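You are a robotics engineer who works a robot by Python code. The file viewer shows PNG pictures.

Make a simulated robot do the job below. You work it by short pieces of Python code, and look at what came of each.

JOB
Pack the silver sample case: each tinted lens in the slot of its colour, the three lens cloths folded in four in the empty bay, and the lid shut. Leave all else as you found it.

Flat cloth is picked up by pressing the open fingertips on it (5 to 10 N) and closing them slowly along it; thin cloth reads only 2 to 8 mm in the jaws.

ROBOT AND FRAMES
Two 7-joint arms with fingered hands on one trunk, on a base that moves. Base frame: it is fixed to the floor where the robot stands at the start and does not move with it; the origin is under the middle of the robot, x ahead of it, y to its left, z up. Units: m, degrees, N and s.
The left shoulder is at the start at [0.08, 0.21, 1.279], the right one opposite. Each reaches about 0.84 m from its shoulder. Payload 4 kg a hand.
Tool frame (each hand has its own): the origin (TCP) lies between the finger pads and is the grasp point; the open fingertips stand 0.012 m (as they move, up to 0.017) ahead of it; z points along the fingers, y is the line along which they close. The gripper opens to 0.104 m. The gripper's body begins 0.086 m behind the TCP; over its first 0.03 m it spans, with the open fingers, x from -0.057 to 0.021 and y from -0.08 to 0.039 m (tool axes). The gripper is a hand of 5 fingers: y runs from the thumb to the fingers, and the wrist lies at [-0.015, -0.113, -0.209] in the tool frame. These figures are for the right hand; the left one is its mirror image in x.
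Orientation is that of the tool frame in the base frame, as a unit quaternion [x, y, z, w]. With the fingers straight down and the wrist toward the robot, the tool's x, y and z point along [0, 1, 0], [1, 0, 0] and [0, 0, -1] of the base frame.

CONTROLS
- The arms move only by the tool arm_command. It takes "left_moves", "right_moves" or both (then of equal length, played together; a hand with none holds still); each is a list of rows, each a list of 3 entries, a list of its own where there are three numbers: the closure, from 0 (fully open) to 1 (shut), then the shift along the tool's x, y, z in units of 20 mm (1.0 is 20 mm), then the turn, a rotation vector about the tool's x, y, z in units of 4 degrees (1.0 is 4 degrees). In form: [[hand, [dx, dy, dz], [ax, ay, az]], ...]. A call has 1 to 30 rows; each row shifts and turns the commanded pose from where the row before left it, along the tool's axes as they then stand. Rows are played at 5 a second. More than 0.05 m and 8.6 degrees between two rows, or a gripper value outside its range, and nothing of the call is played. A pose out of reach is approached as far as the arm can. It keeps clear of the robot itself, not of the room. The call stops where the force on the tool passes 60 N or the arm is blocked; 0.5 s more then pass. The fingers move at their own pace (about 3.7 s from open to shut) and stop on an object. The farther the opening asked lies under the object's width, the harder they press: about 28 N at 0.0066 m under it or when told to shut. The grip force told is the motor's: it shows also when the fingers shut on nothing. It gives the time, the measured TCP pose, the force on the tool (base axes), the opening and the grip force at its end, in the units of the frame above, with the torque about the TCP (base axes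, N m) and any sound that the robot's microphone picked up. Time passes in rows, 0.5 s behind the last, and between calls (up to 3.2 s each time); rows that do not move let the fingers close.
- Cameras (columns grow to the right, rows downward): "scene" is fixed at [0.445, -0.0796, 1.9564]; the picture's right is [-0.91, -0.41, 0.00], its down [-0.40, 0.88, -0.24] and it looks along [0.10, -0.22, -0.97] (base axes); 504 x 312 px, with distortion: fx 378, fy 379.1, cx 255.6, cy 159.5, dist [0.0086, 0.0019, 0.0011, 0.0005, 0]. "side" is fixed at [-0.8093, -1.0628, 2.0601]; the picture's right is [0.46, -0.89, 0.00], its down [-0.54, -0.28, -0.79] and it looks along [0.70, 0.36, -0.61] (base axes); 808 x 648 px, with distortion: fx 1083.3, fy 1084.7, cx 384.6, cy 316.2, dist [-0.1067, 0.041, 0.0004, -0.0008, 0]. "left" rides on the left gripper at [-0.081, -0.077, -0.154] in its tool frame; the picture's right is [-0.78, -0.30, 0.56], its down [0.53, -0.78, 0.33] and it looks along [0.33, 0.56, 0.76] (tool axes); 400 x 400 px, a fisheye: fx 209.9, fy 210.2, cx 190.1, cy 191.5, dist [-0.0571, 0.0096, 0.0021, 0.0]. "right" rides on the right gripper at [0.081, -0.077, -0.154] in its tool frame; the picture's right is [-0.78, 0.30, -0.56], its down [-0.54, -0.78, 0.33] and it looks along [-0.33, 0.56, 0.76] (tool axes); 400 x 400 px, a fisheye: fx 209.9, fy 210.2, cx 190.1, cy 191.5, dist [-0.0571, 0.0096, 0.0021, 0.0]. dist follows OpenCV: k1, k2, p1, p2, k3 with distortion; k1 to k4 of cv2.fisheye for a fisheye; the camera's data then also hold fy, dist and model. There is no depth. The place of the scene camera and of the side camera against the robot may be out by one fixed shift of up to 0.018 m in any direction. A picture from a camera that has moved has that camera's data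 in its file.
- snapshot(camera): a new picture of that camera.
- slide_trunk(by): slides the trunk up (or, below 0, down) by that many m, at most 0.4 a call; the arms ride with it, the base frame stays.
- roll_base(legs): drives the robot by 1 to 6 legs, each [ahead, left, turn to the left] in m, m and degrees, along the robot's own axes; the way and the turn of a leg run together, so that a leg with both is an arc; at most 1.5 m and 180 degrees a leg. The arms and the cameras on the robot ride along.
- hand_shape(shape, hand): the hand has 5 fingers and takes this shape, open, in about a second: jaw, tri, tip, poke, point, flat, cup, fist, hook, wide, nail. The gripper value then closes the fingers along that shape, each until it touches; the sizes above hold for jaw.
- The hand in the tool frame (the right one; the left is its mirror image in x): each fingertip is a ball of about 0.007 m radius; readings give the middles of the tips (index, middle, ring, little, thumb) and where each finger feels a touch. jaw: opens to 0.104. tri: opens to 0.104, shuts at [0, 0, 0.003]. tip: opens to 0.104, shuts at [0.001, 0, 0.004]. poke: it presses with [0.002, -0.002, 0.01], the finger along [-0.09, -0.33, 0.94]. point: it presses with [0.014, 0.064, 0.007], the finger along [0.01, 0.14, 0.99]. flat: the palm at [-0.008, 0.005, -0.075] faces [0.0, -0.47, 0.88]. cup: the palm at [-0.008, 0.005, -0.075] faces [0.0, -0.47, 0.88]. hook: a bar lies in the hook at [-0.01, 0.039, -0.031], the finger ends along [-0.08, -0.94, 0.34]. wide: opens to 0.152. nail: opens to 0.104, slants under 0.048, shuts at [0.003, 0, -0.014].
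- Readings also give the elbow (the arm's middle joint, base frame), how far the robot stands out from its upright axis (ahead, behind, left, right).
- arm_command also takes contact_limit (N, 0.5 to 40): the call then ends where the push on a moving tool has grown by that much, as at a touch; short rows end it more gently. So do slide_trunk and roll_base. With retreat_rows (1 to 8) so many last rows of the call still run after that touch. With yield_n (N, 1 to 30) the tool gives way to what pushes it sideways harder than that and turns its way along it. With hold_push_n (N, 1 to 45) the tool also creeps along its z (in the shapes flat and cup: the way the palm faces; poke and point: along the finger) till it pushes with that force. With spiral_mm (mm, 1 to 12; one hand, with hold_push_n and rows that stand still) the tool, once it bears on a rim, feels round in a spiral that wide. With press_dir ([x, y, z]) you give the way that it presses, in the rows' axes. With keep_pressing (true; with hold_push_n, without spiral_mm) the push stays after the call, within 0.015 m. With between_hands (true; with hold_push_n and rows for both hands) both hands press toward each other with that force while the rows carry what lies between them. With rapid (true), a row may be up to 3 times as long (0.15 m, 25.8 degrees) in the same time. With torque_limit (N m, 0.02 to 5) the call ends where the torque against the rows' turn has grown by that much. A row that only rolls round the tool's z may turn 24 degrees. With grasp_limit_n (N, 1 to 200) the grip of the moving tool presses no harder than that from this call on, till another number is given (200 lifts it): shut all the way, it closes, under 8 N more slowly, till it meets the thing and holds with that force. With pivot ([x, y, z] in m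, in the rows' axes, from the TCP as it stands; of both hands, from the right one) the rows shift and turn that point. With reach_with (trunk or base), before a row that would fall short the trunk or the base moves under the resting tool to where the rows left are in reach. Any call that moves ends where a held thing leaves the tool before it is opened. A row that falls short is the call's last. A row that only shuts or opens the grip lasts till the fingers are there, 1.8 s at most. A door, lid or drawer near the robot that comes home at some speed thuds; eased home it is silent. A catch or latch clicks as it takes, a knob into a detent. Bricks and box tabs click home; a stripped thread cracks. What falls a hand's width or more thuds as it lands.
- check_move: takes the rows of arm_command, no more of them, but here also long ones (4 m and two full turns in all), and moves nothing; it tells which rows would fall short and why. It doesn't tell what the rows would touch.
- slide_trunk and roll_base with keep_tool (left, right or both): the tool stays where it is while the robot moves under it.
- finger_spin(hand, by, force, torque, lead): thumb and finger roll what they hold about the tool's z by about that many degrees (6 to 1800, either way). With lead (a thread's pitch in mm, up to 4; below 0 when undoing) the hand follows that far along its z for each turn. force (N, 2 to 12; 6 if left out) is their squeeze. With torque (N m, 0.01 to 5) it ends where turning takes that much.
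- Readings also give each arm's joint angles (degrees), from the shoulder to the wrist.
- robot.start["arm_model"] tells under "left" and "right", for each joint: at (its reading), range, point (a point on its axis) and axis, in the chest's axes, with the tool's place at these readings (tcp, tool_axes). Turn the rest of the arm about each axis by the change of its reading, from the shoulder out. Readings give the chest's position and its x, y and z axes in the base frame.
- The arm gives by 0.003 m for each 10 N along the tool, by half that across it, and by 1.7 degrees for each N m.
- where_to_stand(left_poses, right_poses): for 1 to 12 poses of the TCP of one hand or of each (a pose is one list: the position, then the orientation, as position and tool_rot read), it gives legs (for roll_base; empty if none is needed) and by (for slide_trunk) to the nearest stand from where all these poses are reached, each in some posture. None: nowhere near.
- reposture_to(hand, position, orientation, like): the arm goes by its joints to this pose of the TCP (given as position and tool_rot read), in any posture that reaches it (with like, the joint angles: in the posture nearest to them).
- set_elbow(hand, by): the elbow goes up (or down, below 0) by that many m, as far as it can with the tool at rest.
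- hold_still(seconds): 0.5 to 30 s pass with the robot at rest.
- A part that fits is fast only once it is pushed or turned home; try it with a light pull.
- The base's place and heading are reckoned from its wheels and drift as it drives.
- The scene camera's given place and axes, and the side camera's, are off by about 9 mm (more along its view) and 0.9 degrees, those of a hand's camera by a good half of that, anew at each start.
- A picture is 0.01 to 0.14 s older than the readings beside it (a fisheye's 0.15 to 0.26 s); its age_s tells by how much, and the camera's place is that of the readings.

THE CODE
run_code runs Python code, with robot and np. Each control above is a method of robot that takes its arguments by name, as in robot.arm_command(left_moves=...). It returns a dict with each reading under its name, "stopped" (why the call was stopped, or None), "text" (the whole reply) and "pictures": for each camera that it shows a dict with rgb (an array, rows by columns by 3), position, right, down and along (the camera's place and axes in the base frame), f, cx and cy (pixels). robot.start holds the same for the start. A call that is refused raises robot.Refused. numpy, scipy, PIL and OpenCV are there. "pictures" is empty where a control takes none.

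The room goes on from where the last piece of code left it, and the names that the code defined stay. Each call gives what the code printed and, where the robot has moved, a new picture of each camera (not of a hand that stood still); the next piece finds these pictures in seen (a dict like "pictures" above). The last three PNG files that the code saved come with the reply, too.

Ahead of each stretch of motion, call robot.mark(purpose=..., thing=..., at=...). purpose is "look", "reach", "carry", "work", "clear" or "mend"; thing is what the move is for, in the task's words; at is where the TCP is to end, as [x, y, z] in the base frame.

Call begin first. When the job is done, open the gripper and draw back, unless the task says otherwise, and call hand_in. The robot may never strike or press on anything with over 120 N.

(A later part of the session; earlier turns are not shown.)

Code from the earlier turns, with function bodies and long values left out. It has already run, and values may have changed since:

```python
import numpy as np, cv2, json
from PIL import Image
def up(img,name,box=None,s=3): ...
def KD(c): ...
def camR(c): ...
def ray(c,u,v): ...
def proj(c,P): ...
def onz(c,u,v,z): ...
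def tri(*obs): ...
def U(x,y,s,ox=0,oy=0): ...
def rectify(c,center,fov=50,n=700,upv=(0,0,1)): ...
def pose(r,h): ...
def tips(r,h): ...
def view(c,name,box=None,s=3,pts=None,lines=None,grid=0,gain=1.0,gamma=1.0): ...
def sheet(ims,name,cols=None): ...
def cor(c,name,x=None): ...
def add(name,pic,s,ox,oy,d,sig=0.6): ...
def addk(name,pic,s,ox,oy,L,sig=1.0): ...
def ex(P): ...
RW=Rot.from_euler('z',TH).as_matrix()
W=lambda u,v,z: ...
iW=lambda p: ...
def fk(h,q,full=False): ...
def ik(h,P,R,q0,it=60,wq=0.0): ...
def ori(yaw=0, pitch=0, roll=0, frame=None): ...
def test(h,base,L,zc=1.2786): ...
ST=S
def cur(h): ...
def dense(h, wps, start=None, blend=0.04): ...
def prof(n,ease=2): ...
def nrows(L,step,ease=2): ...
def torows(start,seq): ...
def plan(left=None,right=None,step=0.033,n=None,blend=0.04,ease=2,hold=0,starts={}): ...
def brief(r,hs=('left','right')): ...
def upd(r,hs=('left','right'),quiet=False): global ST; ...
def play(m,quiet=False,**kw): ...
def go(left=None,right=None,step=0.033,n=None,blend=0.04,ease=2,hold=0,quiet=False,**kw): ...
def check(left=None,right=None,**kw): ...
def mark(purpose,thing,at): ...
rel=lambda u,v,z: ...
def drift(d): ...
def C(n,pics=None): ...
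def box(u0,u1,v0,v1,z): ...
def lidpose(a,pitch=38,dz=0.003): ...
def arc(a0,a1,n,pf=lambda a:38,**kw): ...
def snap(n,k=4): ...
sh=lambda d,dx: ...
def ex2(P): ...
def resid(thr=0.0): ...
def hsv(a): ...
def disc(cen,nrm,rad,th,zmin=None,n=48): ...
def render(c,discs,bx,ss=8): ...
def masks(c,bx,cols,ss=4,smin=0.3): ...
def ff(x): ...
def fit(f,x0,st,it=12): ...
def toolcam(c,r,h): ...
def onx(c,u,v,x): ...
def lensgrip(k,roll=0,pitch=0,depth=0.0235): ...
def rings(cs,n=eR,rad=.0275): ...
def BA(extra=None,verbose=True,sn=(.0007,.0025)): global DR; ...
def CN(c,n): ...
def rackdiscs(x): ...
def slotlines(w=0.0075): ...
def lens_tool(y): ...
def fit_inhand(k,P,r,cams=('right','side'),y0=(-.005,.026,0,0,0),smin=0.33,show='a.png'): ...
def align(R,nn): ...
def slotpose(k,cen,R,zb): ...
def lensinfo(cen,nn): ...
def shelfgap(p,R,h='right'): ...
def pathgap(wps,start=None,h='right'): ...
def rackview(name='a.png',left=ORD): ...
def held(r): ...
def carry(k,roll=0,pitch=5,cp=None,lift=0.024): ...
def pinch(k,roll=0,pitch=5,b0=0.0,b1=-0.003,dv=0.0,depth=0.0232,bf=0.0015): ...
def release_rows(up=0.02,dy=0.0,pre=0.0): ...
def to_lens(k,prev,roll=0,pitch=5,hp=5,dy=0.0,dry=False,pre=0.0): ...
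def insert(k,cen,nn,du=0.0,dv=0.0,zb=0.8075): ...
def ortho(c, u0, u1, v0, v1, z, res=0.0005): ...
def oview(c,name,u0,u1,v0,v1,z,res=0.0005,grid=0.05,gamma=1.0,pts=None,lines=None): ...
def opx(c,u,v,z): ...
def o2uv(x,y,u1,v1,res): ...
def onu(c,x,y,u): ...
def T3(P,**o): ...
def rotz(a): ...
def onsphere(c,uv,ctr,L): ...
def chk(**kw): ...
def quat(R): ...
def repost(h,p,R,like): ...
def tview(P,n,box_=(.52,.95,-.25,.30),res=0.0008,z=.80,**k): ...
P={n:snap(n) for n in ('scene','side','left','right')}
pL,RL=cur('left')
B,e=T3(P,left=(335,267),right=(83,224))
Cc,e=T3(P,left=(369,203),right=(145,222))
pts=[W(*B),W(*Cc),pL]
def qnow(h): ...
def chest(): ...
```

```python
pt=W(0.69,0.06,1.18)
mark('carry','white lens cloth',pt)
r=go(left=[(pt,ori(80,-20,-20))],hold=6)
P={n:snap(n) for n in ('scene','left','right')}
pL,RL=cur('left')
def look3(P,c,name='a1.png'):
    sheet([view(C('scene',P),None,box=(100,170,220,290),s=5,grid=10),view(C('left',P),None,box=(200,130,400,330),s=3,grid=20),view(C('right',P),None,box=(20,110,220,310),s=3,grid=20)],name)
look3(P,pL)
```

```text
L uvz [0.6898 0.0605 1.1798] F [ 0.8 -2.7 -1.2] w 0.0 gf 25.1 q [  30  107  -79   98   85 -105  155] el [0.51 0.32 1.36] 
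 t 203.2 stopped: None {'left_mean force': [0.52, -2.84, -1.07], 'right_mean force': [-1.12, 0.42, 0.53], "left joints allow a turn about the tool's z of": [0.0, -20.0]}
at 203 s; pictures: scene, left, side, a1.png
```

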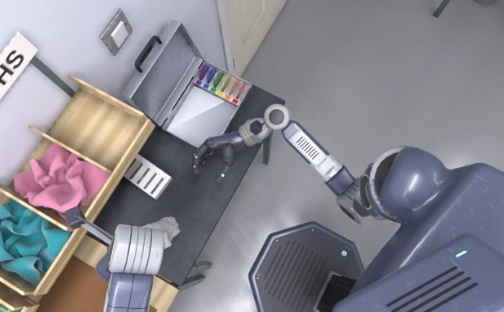

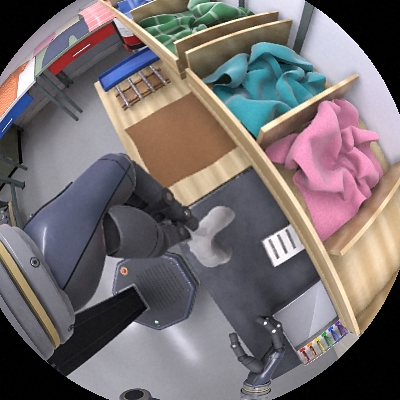

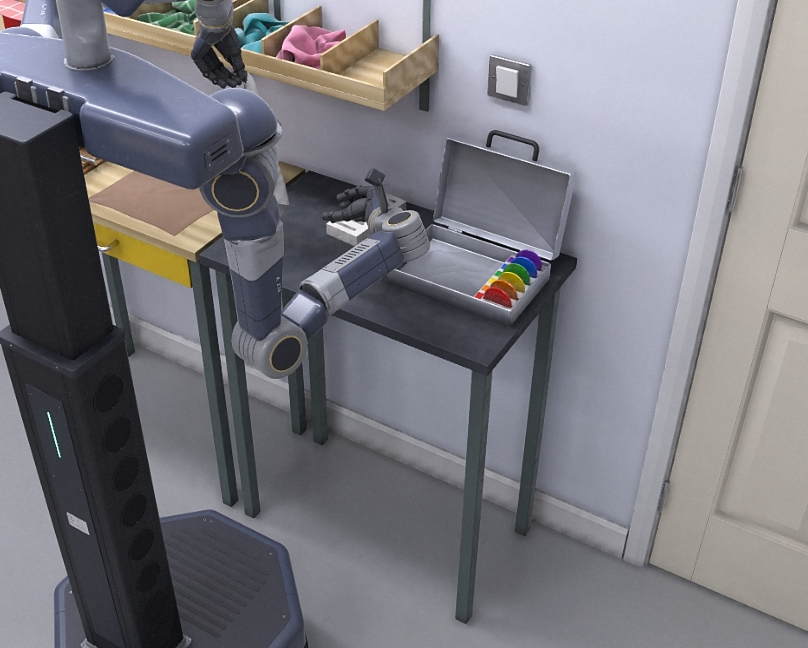

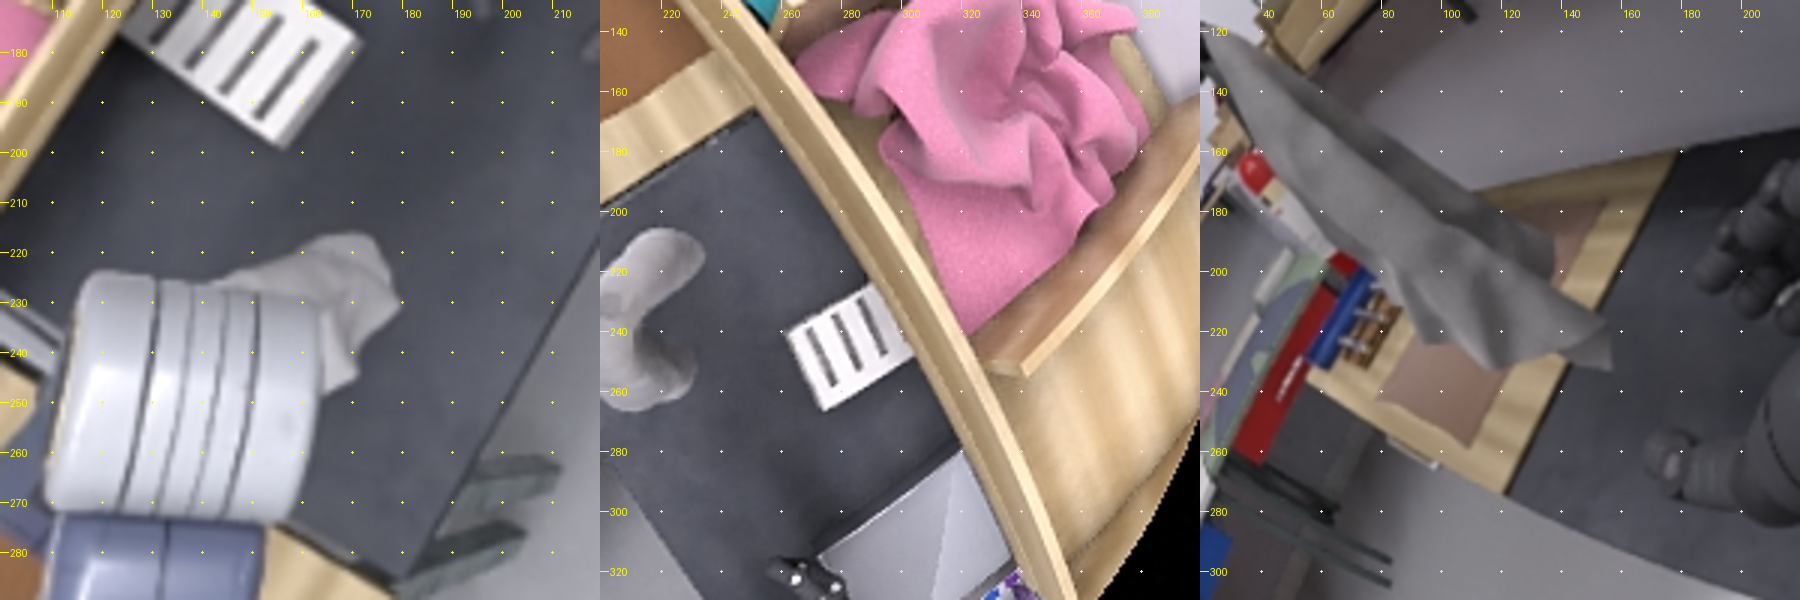

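```python
upd(robot.hold_still(seconds=2),quiet=True)
P={n:snap(n,3) for n in ('scene','left','right','side')}
def gam(a,g=0.8): return Image.fromarray((255*(np.array(a)/255.)**g).astype(np.uint8))
cen=pL+np.array([0,0,-.2])
sheet([view(C('scene',P),None,box=(110,190,200,280),s=6.6,grid=10),view(C('left',P),None,box=(165,190,255,280),s=6.6,grid=10),view(C('right',P),None,box=(60,150,170,260),s=5.4,grid=10)],'a1.png')
sheet([gam(rectify(C('right',P),cen,fov=60,n=800)),gam(rectify(C('side',P),cen,fov=12,n=800))],'a2.png')
```

```text
at 206 s; pictures: scene, side, a1.png, a2.png
```

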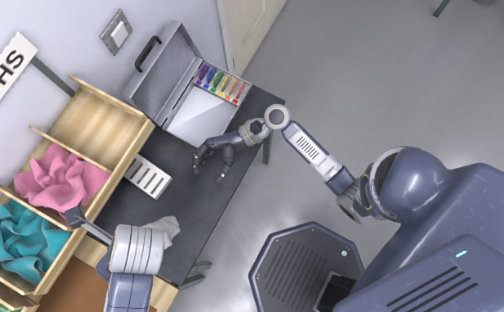

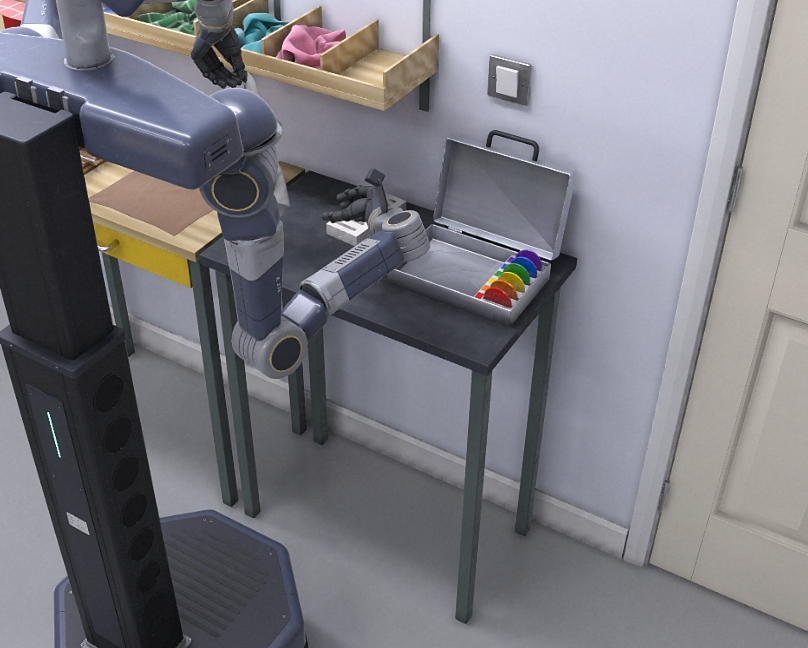

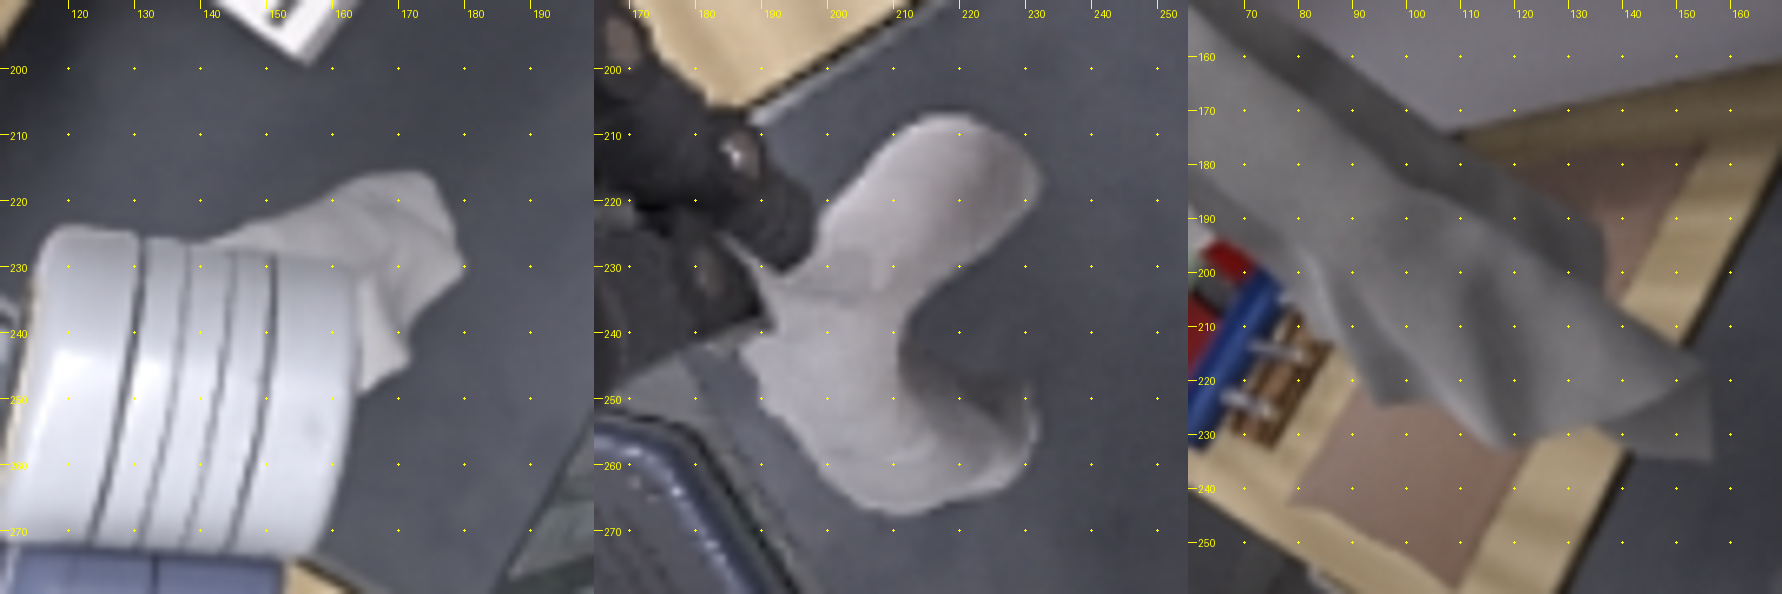

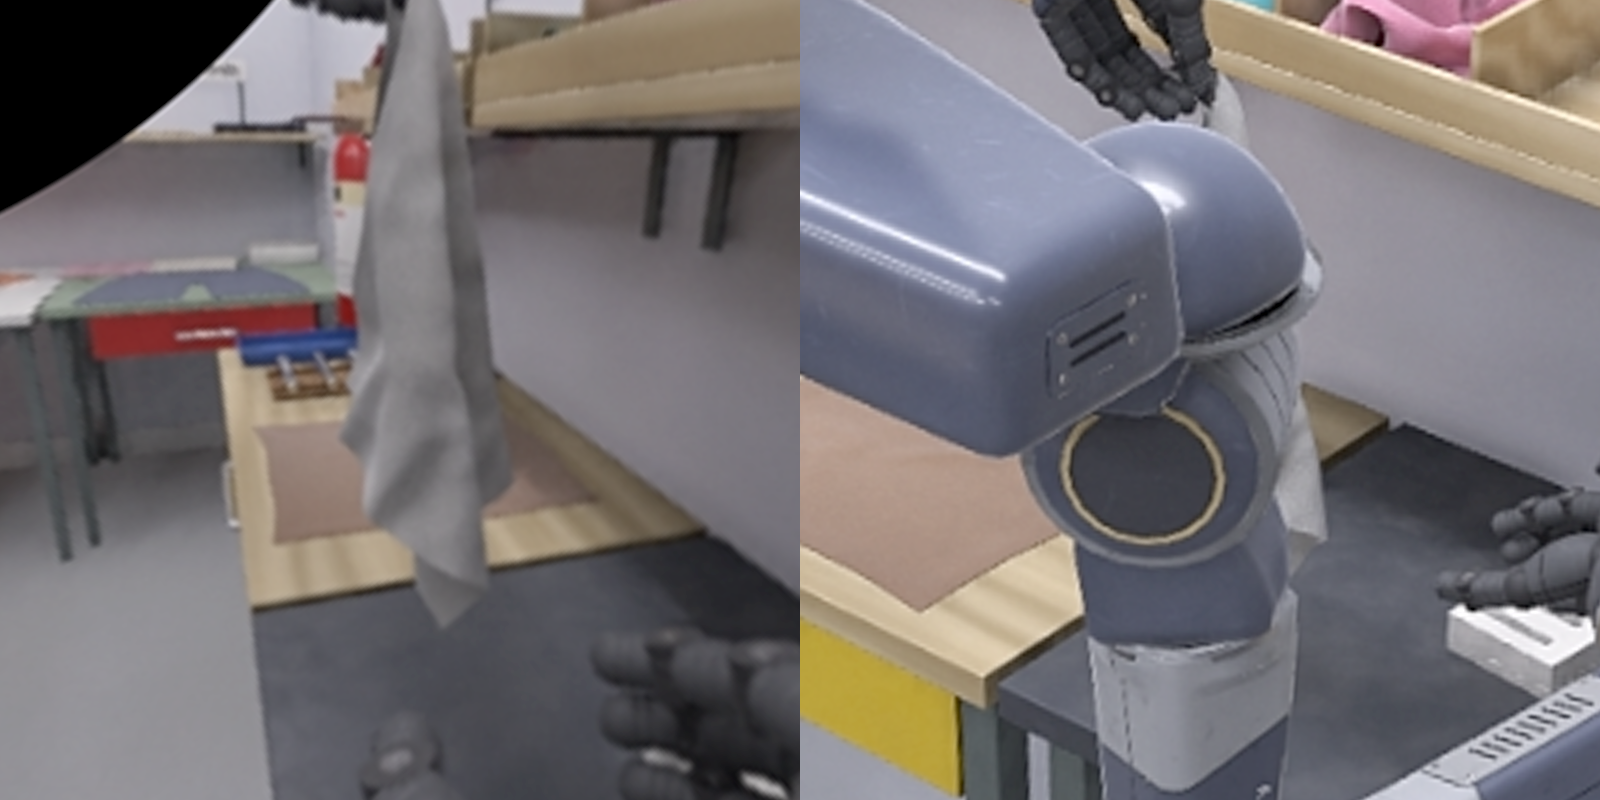

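```python
print(T3(P,left=(186.5,242.5),right=(95.5,224.5)))
print(T3(P,scene=(171.5,244),right=(95.5,224.5)),T3(P,scene=(164,249),right=(95.5,224.5)))
print(T3(P,scene=(180,230),right=(119,233)),T3(P,left=(205,265),scene=(180,230),right=(119,233)))
print(T3(P,left=(232,218),right=(137,200)))
B,_=T3(P,left=(186.5,242.5),right=(95.5,224.5))
for n in ('scene','left','right'): print(n,proj(C(n,P),[W(*B)]))
# plan view from the left camera at z of B
sheet([oview(C('left',P),None,.58,.80,-.06,.18,0.96,res=0.0003,grid=0.02),oview(C('scene',P),None,.58,.80,-.06,.18,0.96,res=0.0003,grid=0.02)],'a1.png')
```

```text
(array([0.6533, 0.0596, 0.9614]), array([0.0031, 0.0031]))
(array([0.6523, 0.0397, 0.9693]), array([0.0004, 0.0004])) (array([0.6602, 0.0605, 0.9608]), array([0.0038, 0.0038]))
(array([0.6567, 0.0001, 0.9444]), array([0.0004, 0.0004])) (array([0.6562, 0.0009, 0.9442]), array([0.0015, 0.0008, 0.001 ]))
(array([0.7508, 0.0563, 0.9108]), array([0.0039, 0.0039]))
scene [[167.6663 250.8152]]
left [[188.0089 242.0528]]
right [[ 94.3333 225.6835]]
at 206 s; pictures: a1.png
```

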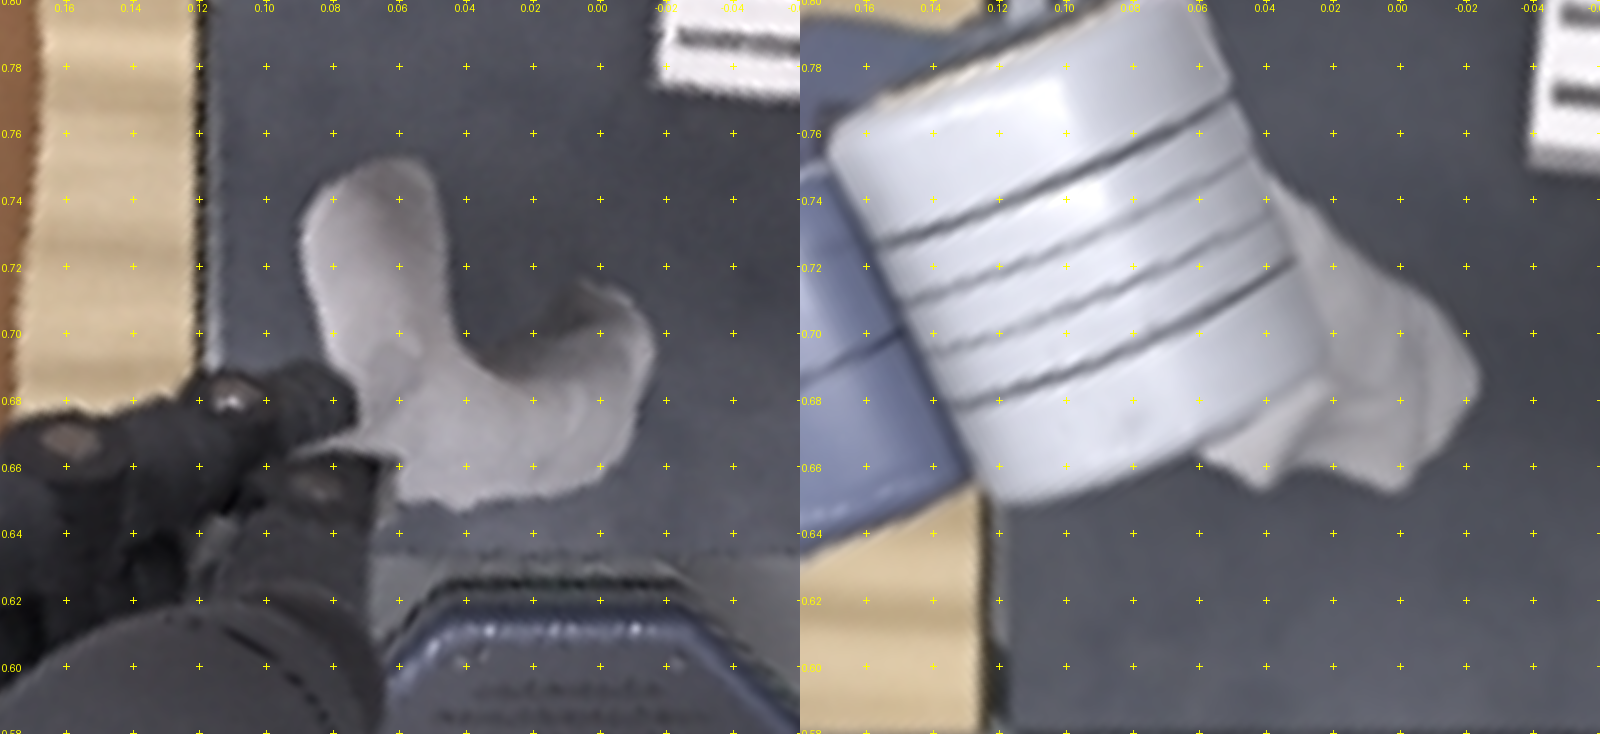

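```python
import re
def short(t):
    if 'every row is in reach' in t: return 'OK'
    m=re.search(r'row ([\d, ]+) \((.*?);',t); return 'no(%s|%s)'%(m.group(1).split(',')[0]+'..'+m.group(1).split(',')[-1],m.group(2)[:45]) if m else t[:80]
for o in [(0,10,45),(15,10,45),(15,30,45),(30,10,45),(30,30,45),(15,20,60),(0,20,70),(45,20,35),(30,40,60)]:
    print(o,short(chk(left=[(W(0.69,0.10,1.17),ori(*o))])))
for az,el in [(40,0),(20,0),(0,0),(-20,0),(20,-25),(0,-25),(-20,-25),(0,20)]:
    R=ori(az-90,0,90+el)
    print('R',az,el,short(chk(right=[(W(0.635,0.11,0.965),R)])))
```

```text
(0, 10, 45) OK
(15, 10, 45) no(8.. 14|row 8: the arm would meet the robot's body)
(15, 30, 45) no(6.. 14|row 6: the arm would meet the robot's body)
(30, 10, 45) no(7.. 13|row 7: the arm would meet the robot's body)
(30, 30, 45) no(5.. 13|row 5: the arm would meet the robot's body)
(15, 20, 60) no(6.. 15|row 6: the arm would meet the robot's body)
(0, 20, 70) no(6.. 17|row 6: the arm would meet the robot's body)
(45, 20, 35) no(5.. 11|row 5: the arm would meet the robot's body)
(30, 40, 60) no(5.. 15|row 5: the arm would meet the robot's body)
R 40 0 OK
R 20 0 OK
R 0 0 OK
R -20 0 no(16.. 18|row 16: joint 1, 4 at its end (1 is at the sh)
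R 20 -25 OK
R 0 -25 OK
R -20 -25 no(17.. 18|row 17: joint 4 at its end (1 is at the shoul)
R 0 20 no(14.. 16|row 14: joint 1 at its end (1 is at the shoul)
at 206 s; pictures: scene, side
```

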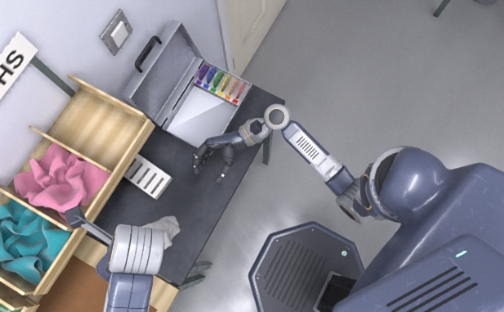

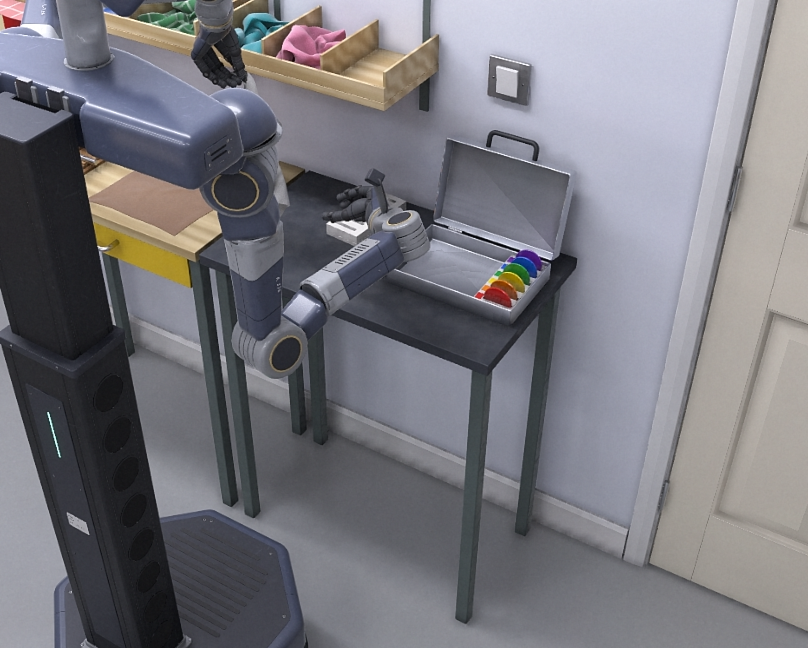

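```python
for pos in [(0.69,0.03,1.17),(0.69,0.08,1.17),(0.72,0.08,1.16)]:
  for o in [(0,0,45),(15,-15,45),(30,-30,45),(15,-10,35),(30,-20,35),(45,-30,30)]:
    R=ori(*o); d=RW.T@(-R[:,0]); n=RW.T@R[:,1]
    print(pos,o,short(chk(left=[(W(*pos),R)])),'d',np.round(d,2),'n',np.round(n,2))
```

```text
(0.69, 0.03, 1.17) (0, 0, 45) OK d [ 0.   -0.71 -0.71] n [1. 0. 0.]
(0.69, 0.03, 1.17) (15, -15, 45) OK d [ 0.01 -0.73 -0.68] n [ 0.93  0.25 -0.26]
(0.69, 0.03, 1.17) (30, -30, 45) OK d [ 0.05 -0.79 -0.61] n [ 0.75  0.43 -0.5 ]
(0.69, 0.03, 1.17) (15, -10, 35) OK d [ 0.12 -0.82 -0.56] n [ 0.95  0.25 -0.17]
(0.69, 0.03, 1.17) (30, -20, 35) OK d [ 0.24 -0.81 -0.54] n [ 0.81  0.47 -0.34]
(0.69, 0.03, 1.17) (45, -30, 30) OK d [ 0.44 -0.79 -0.43] n [ 0.61  0.61 -0.5 ]
(0.69, 0.08, 1.17) (0, 0, 45) OK d [ 0.   -0.71 -0.71] n [1. 0. 0.]
(0.69, 0.08, 1.17) (15, -15, 45) OK d [ 0.01 -0.73 -0.68] n [ 0.93  0.25 -0.26]
(0.69, 0.08, 1.17) (30, -30, 45) OK d [ 0.05 -0.79 -0.61] n [ 0.75  0.43 -0.5 ]
(0.69, 0.08, 1.17) (15, -10, 35) OK d [ 0.12 -0.82 -0.56] n [ 0.95  0.25 -0.17]
(0.69, 0.08, 1.17) (30, -20, 35) OK d [ 0.24 -0.81 -0.54] n [ 0.81  0.47 -0.34]
(0.69, 0.08, 1.17) (45, -30, 30) OK d [ 0.44 -0.79 -0.43] n [ 0.61  0.61 -0.5 ]
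(0.72, 0.08, 1.16) (0, 0, 45) OK d [ 0.   -0.71 -0.71] n [1. 0. 0.]
(0.72, 0.08, 1.16) (15, -15, 45) OK d [ 0.01 -0.73 -0.68] n [ 0.93  0.25 -0.26]
(0.72, 0.08, 1.16) (30, -30, 45) OK d [ 0.05 -0.79 -0.61] n [ 0.75  0.43 -0.5 ]
(0.72, 0.08, 1.16) (15, -10, 35) OK d [ 0.12 -0.82 -0.56] n [ 0.95  0.25 -0.17]
(0.72, 0.08, 1.16) (30, -20, 35) OK d [ 0.24 -0.81 -0.54] n [ 0.81  0.47 -0.34]
(0.72, 0.08, 1.16) (45, -30, 30) OK d [ 0.44 -0.79 -0.43] n [ 0.61  0.61 -0.5 ]
at 206 s; pictures: scene, side
```

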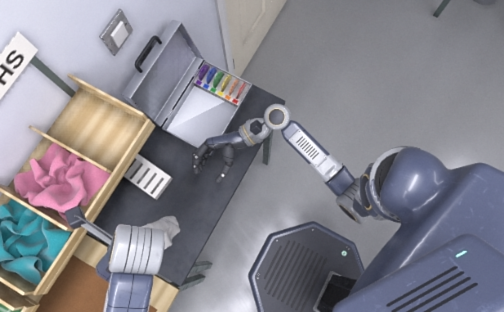

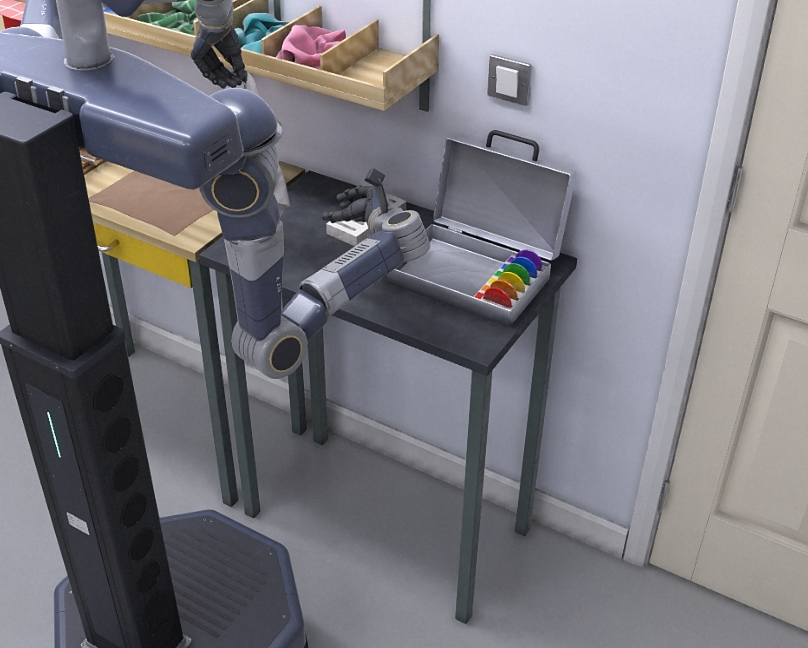

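```python
pt=W(0.685,0.05,1.18)
print(short(chk(left=[(pt,ori(30,-33,48))])))
mark('mend','white lens cloth',pt)
r=go(left=[(pt,ori(30,-33,48))],hold=10)
pL,RL=cur('left')
```

```text
no(11.. 15|row 11: the arm would meet the robot's body)
L uvz [0.6863 0.0528 1.1811] F [-0.3 -0.9 -1. ] w 0.0 gf 24.8 q [   9  112  -99   62   98 -116   78] el [0.55 0.22 1.4 ] 
 t 208.3 stopped: None {'left hand out of reach, approached as far as the arm can': "row 11 (row 11: the arm would meet the robot's body; short by 0.001 m and 4.0 degrees)", "left joints allow a turn about the tool's z of": [140.0, 0.0]}
at 208 s; pictures: scene, left, side
```

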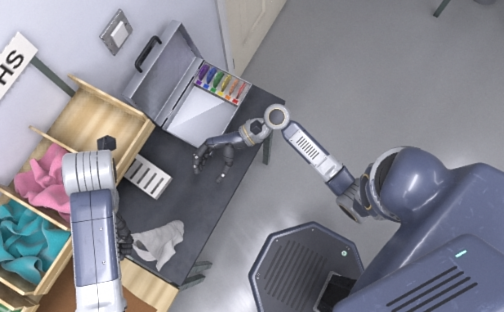

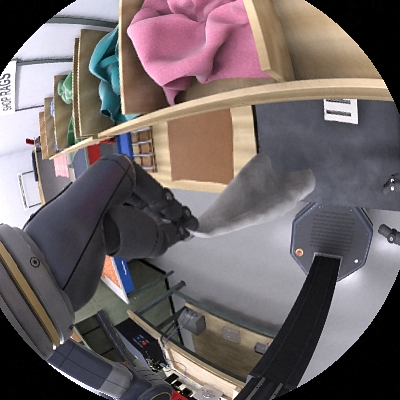

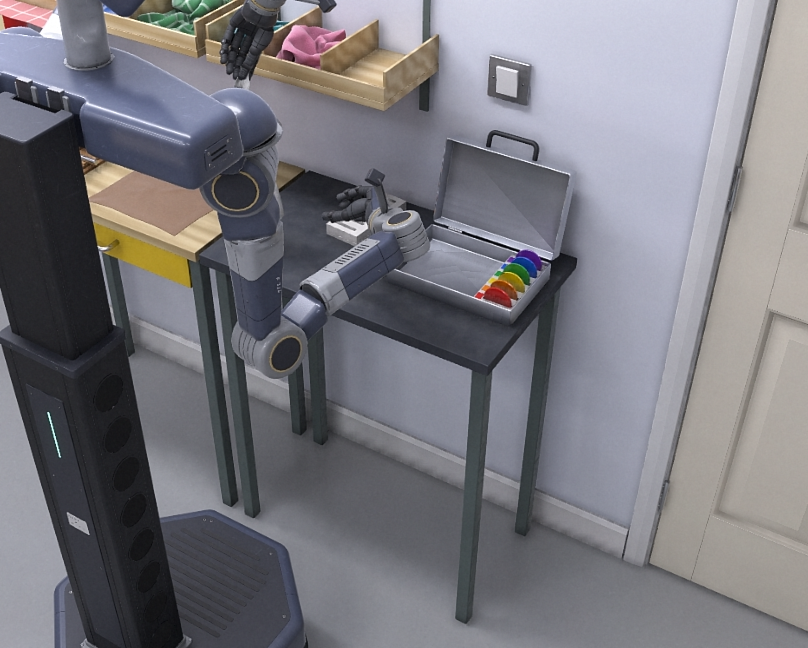

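```python
P={n:snap(n,3) for n in ('scene','left','right')}
cen=pL+np.array([0,0,-.2])
def crop(P,n,cen,half,s,grid=10,**k):
    c=C(n,P); q=proj(c,[cen])[0]; return view(c,None,box=(q[0]-half,q[1]-half,q[0]+half,q[1]+half),s=s,grid=grid,**k)
def tri3(P,cen,name='a1.png',hs=(50,75,75),**k):
    sheet([crop(P,n,cen,h,300/h,**k) for n,h in zip(('scene','left','right'),hs)],name)
tri3(P,cen)
sheet([gam(rectify(C('right',P),cen,fov=60,n=800)),gam(rectify(C('left',P),cen,fov=60,n=800))],'a2.png')
```

```text
at 213 s; pictures: a1.png, a2.png
```

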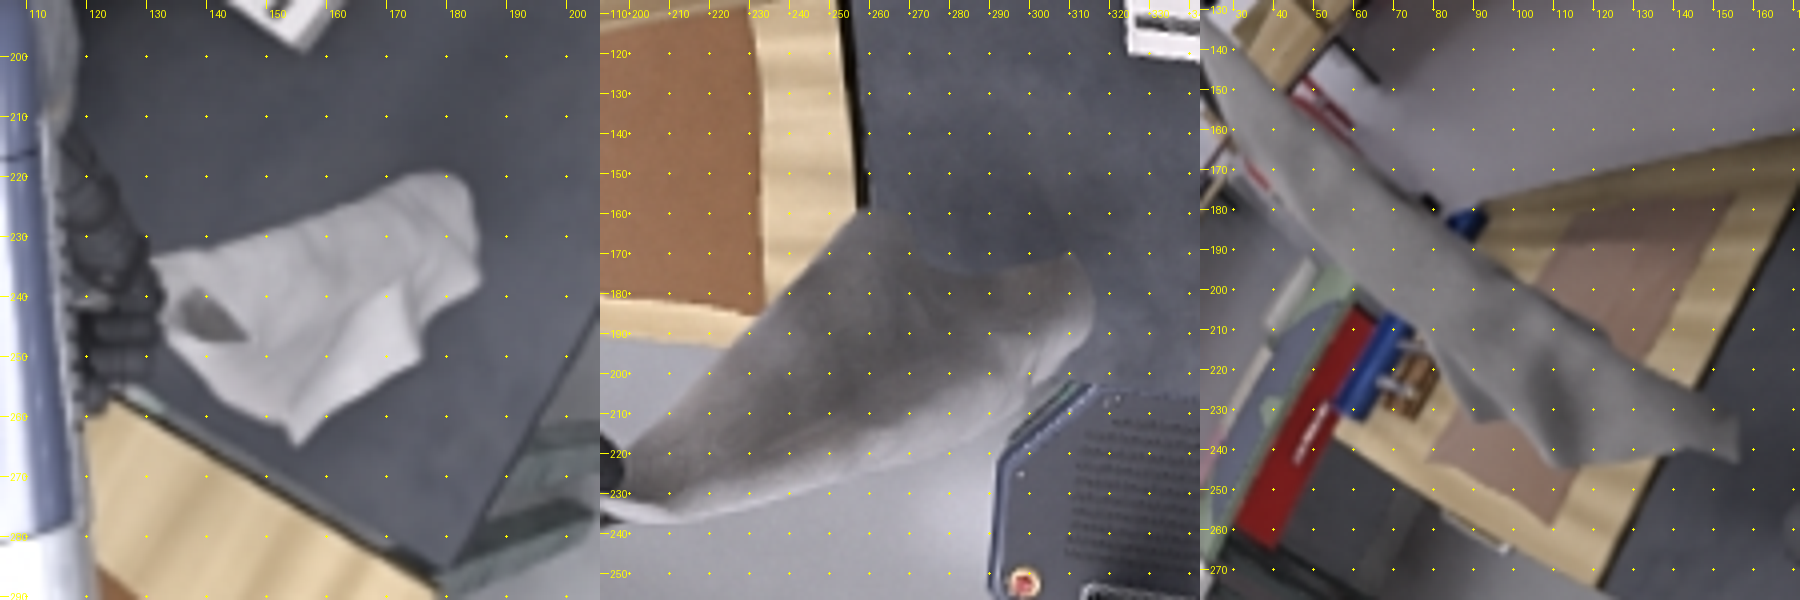

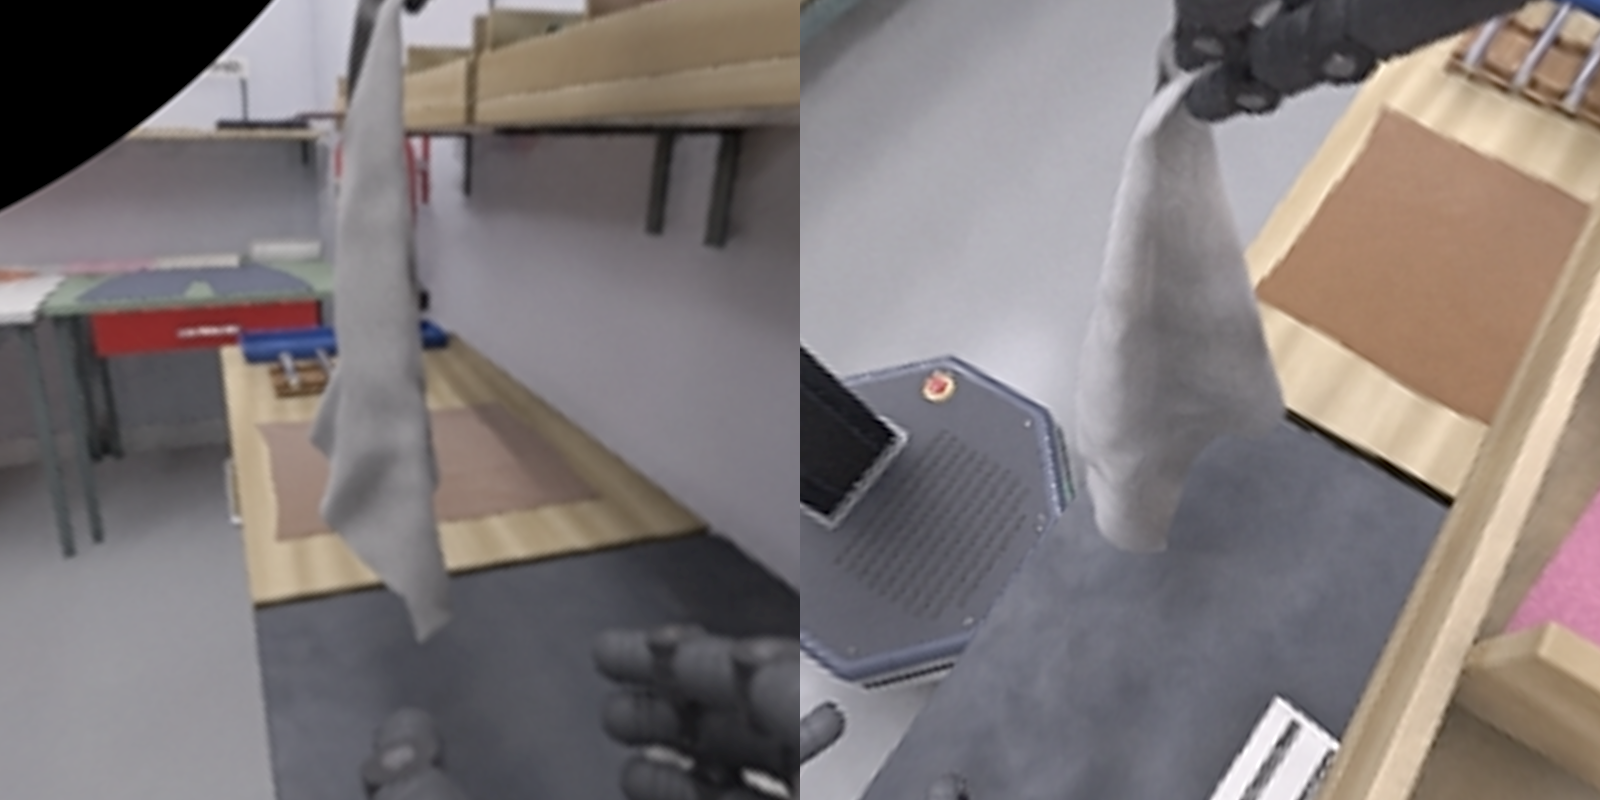

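```python
for s_,r_ in [((155,265),(92,233)),((175.5,250.5),(110,244)),((185.5,237),(110,244)),((185.5,237),(156,243)),((175.5,250.5),(92,233))]:
    print(s_,r_,T3(P,scene=s_,right=r_))
print(T3(P,scene=(155,265),left=(258,158)))
print(np.round(RW.T@RL,2))
for z in (0.94,0.96,0.98): print(z,iW(onz(C('left',P),258,158,z)) if True else 0)
sheet([oview(C('scene',P),None,.58,.80,-.06,.18,0.96,res=0.0003,grid=0.02),oview(C('left',P),None,.58,.80,-.06,.18,0.96,res=0.0003,grid=0.02)],'a1.png')
```

```text
(155, 265) (92, 233) (array([0.657 , 0.108 , 0.9385]), array([0.0108, 0.0108]))
(175.5, 250.5) (110, 244) (array([0.6427, 0.0529, 0.9191]), array([0.0013, 0.0013]))
(185.5, 237) (110, 244) (array([0.6346, 0.0087, 0.9443]), array([0.0005, 0.0005]))
(185.5, 237) (156, 243) (array([0.6677, 0.01  , 0.8565]), array([0.0173, 0.0173]))
(175.5, 250.5) (92, 233) (array([0.6371, 0.0491, 0.9627]), array([0.0013, 0.0013]))
(array([0.7025, 0.1331, 0.8176]), array([0.0113, 0.0113]))
[[-0.5   0.66 -0.56]
 [ 0.76  0.65  0.08]
 [ 0.42 -0.39 -0.82]]
0.94 [0.7229 0.0877 0.94  ]
0.96 [0.7251 0.0788 0.96  ]
0.98 [0.7273 0.0698 0.98  ]
at 213 s; pictures: a1.png
```

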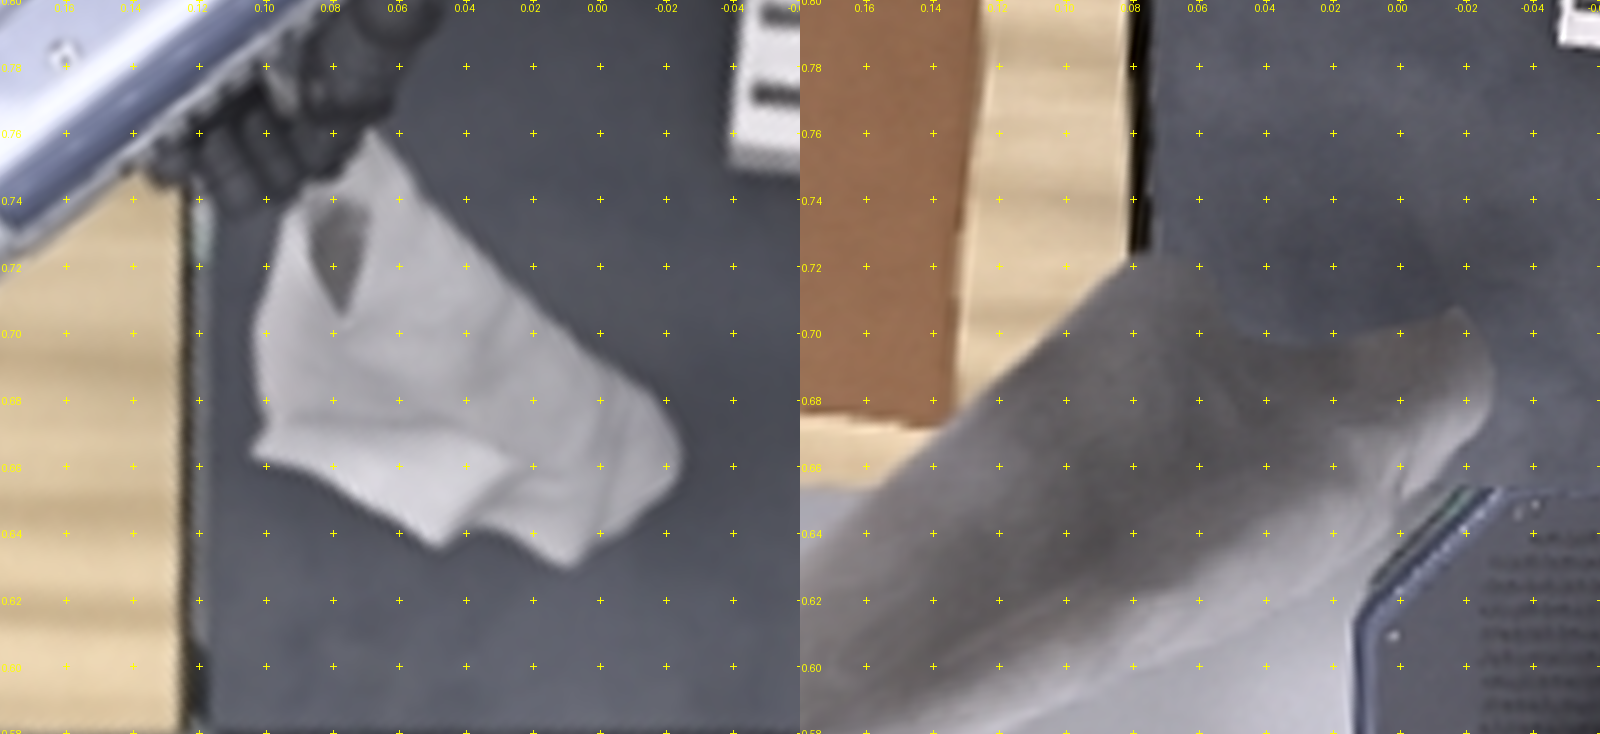

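```python
pt=W(0.655,0.06,1.18)
for yw,pi_,ro in [(-140,0,45),(-150,0,45),(-150,-10,45),(-160,-10,40),(-150,10,45)]:
    wp=[(W(0.675,0.06,1.18),ori(-45,0,35)),(pt,ori(yw,pi_,ro))]
    print(yw,pi_,ro,chk(left=wp)[:200])
```

```text
-140 0 45 27 rows: every row is in reach
-150 0 45 29 rows: every row is in reach
-150 -10 45 29 rows: every row is in reach
-160 -10 40 30 rows: every row is in reach
-150 10 45 29 rows: every row is in reach
at 214 s; pictures: scene, side
```

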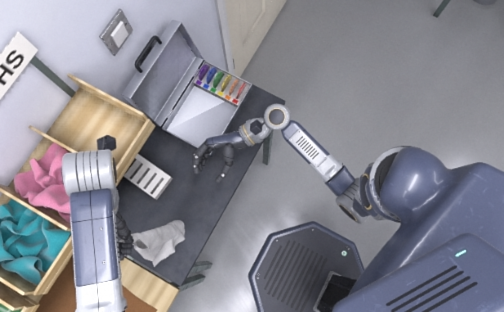

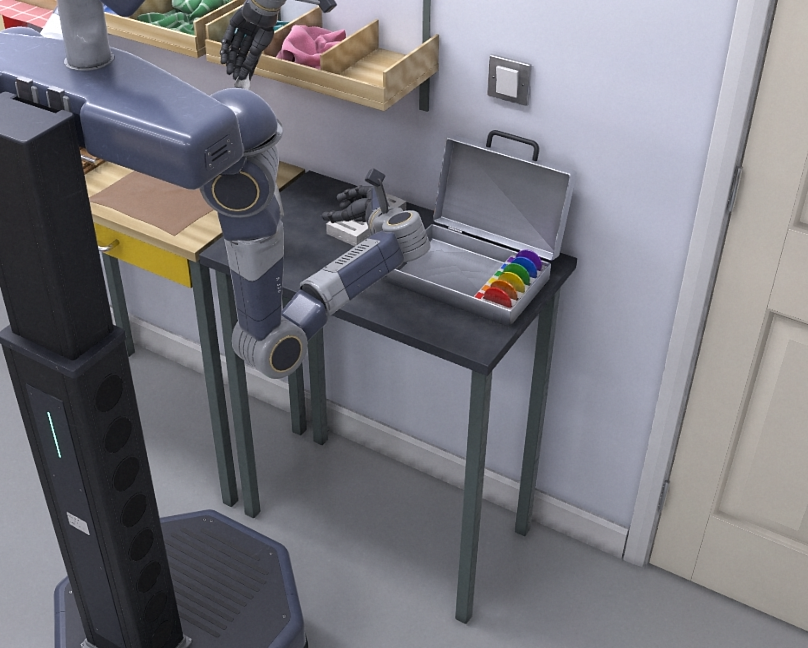

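```python
def sgo(left=None,right=None,step=0.033,blend=0.04,ease=2,hold=0,quiet=False,**kw):
    a={k:v for k,v in (('left',left),('right',right)) if v}
    t=chk(**a,step=step,blend=blend,ease=ease)
    if 'every row is in reach' not in t:
        print('NOT MOVED:',t[:400]); raise RuntimeError('reach')
    return go(left=left,right=right,step=step,blend=blend,ease=ease,hold=hold,quiet=quiet,**kw)
mark('mend','white lens cloth',pt)
r=sgo(left=[(W(0.675,0.06,1.18),ori(-45,0,35)),(pt,ori(-150,0,45))])
upd(robot.hold_still(seconds=1.5),quiet=True)
pL,RL=cur('left')
```

```text
L uvz [0.6552 0.0602 1.1791] F [-0.4 -2.2  0.4] w 0.0 gf 25.1 q [  48   78  -63   85  128  -93 -121] el [0.46 0.39 1.21] 
 t 220.6 stopped: None {"left joints allow a turn about the tool's z of": [80.0, -110.0]}
at 222 s; pictures: scene, left, side
```

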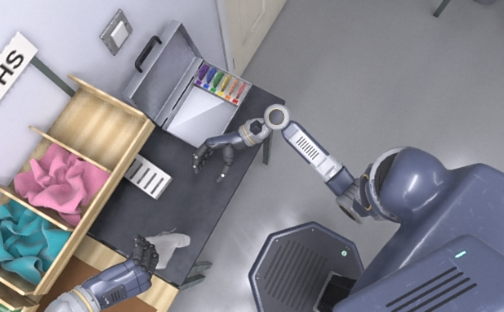

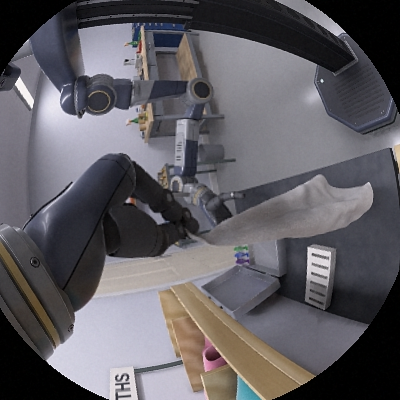

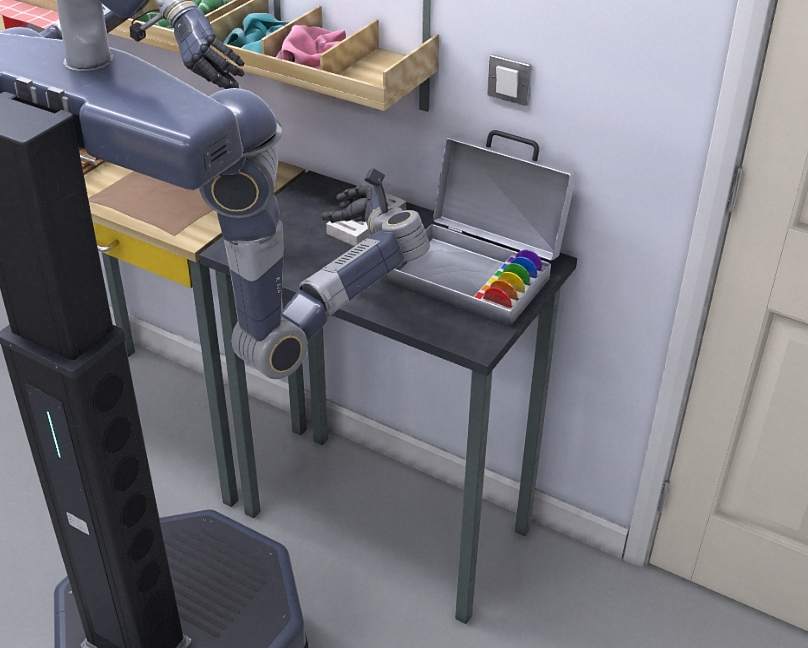

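```python
P={n:snap(n,2) for n in ('scene','left','right')}
cen=pL+np.array([0,0,-.2])
tri3(P,cen)
sheet([gam(rectify(C('right',P),cen,fov=60,n=800)),gam(rectify(C('left',P),cen,fov=60,n=800))],'a2.png')
```

```text
at 223 s; pictures: a1.png, a2.png
```

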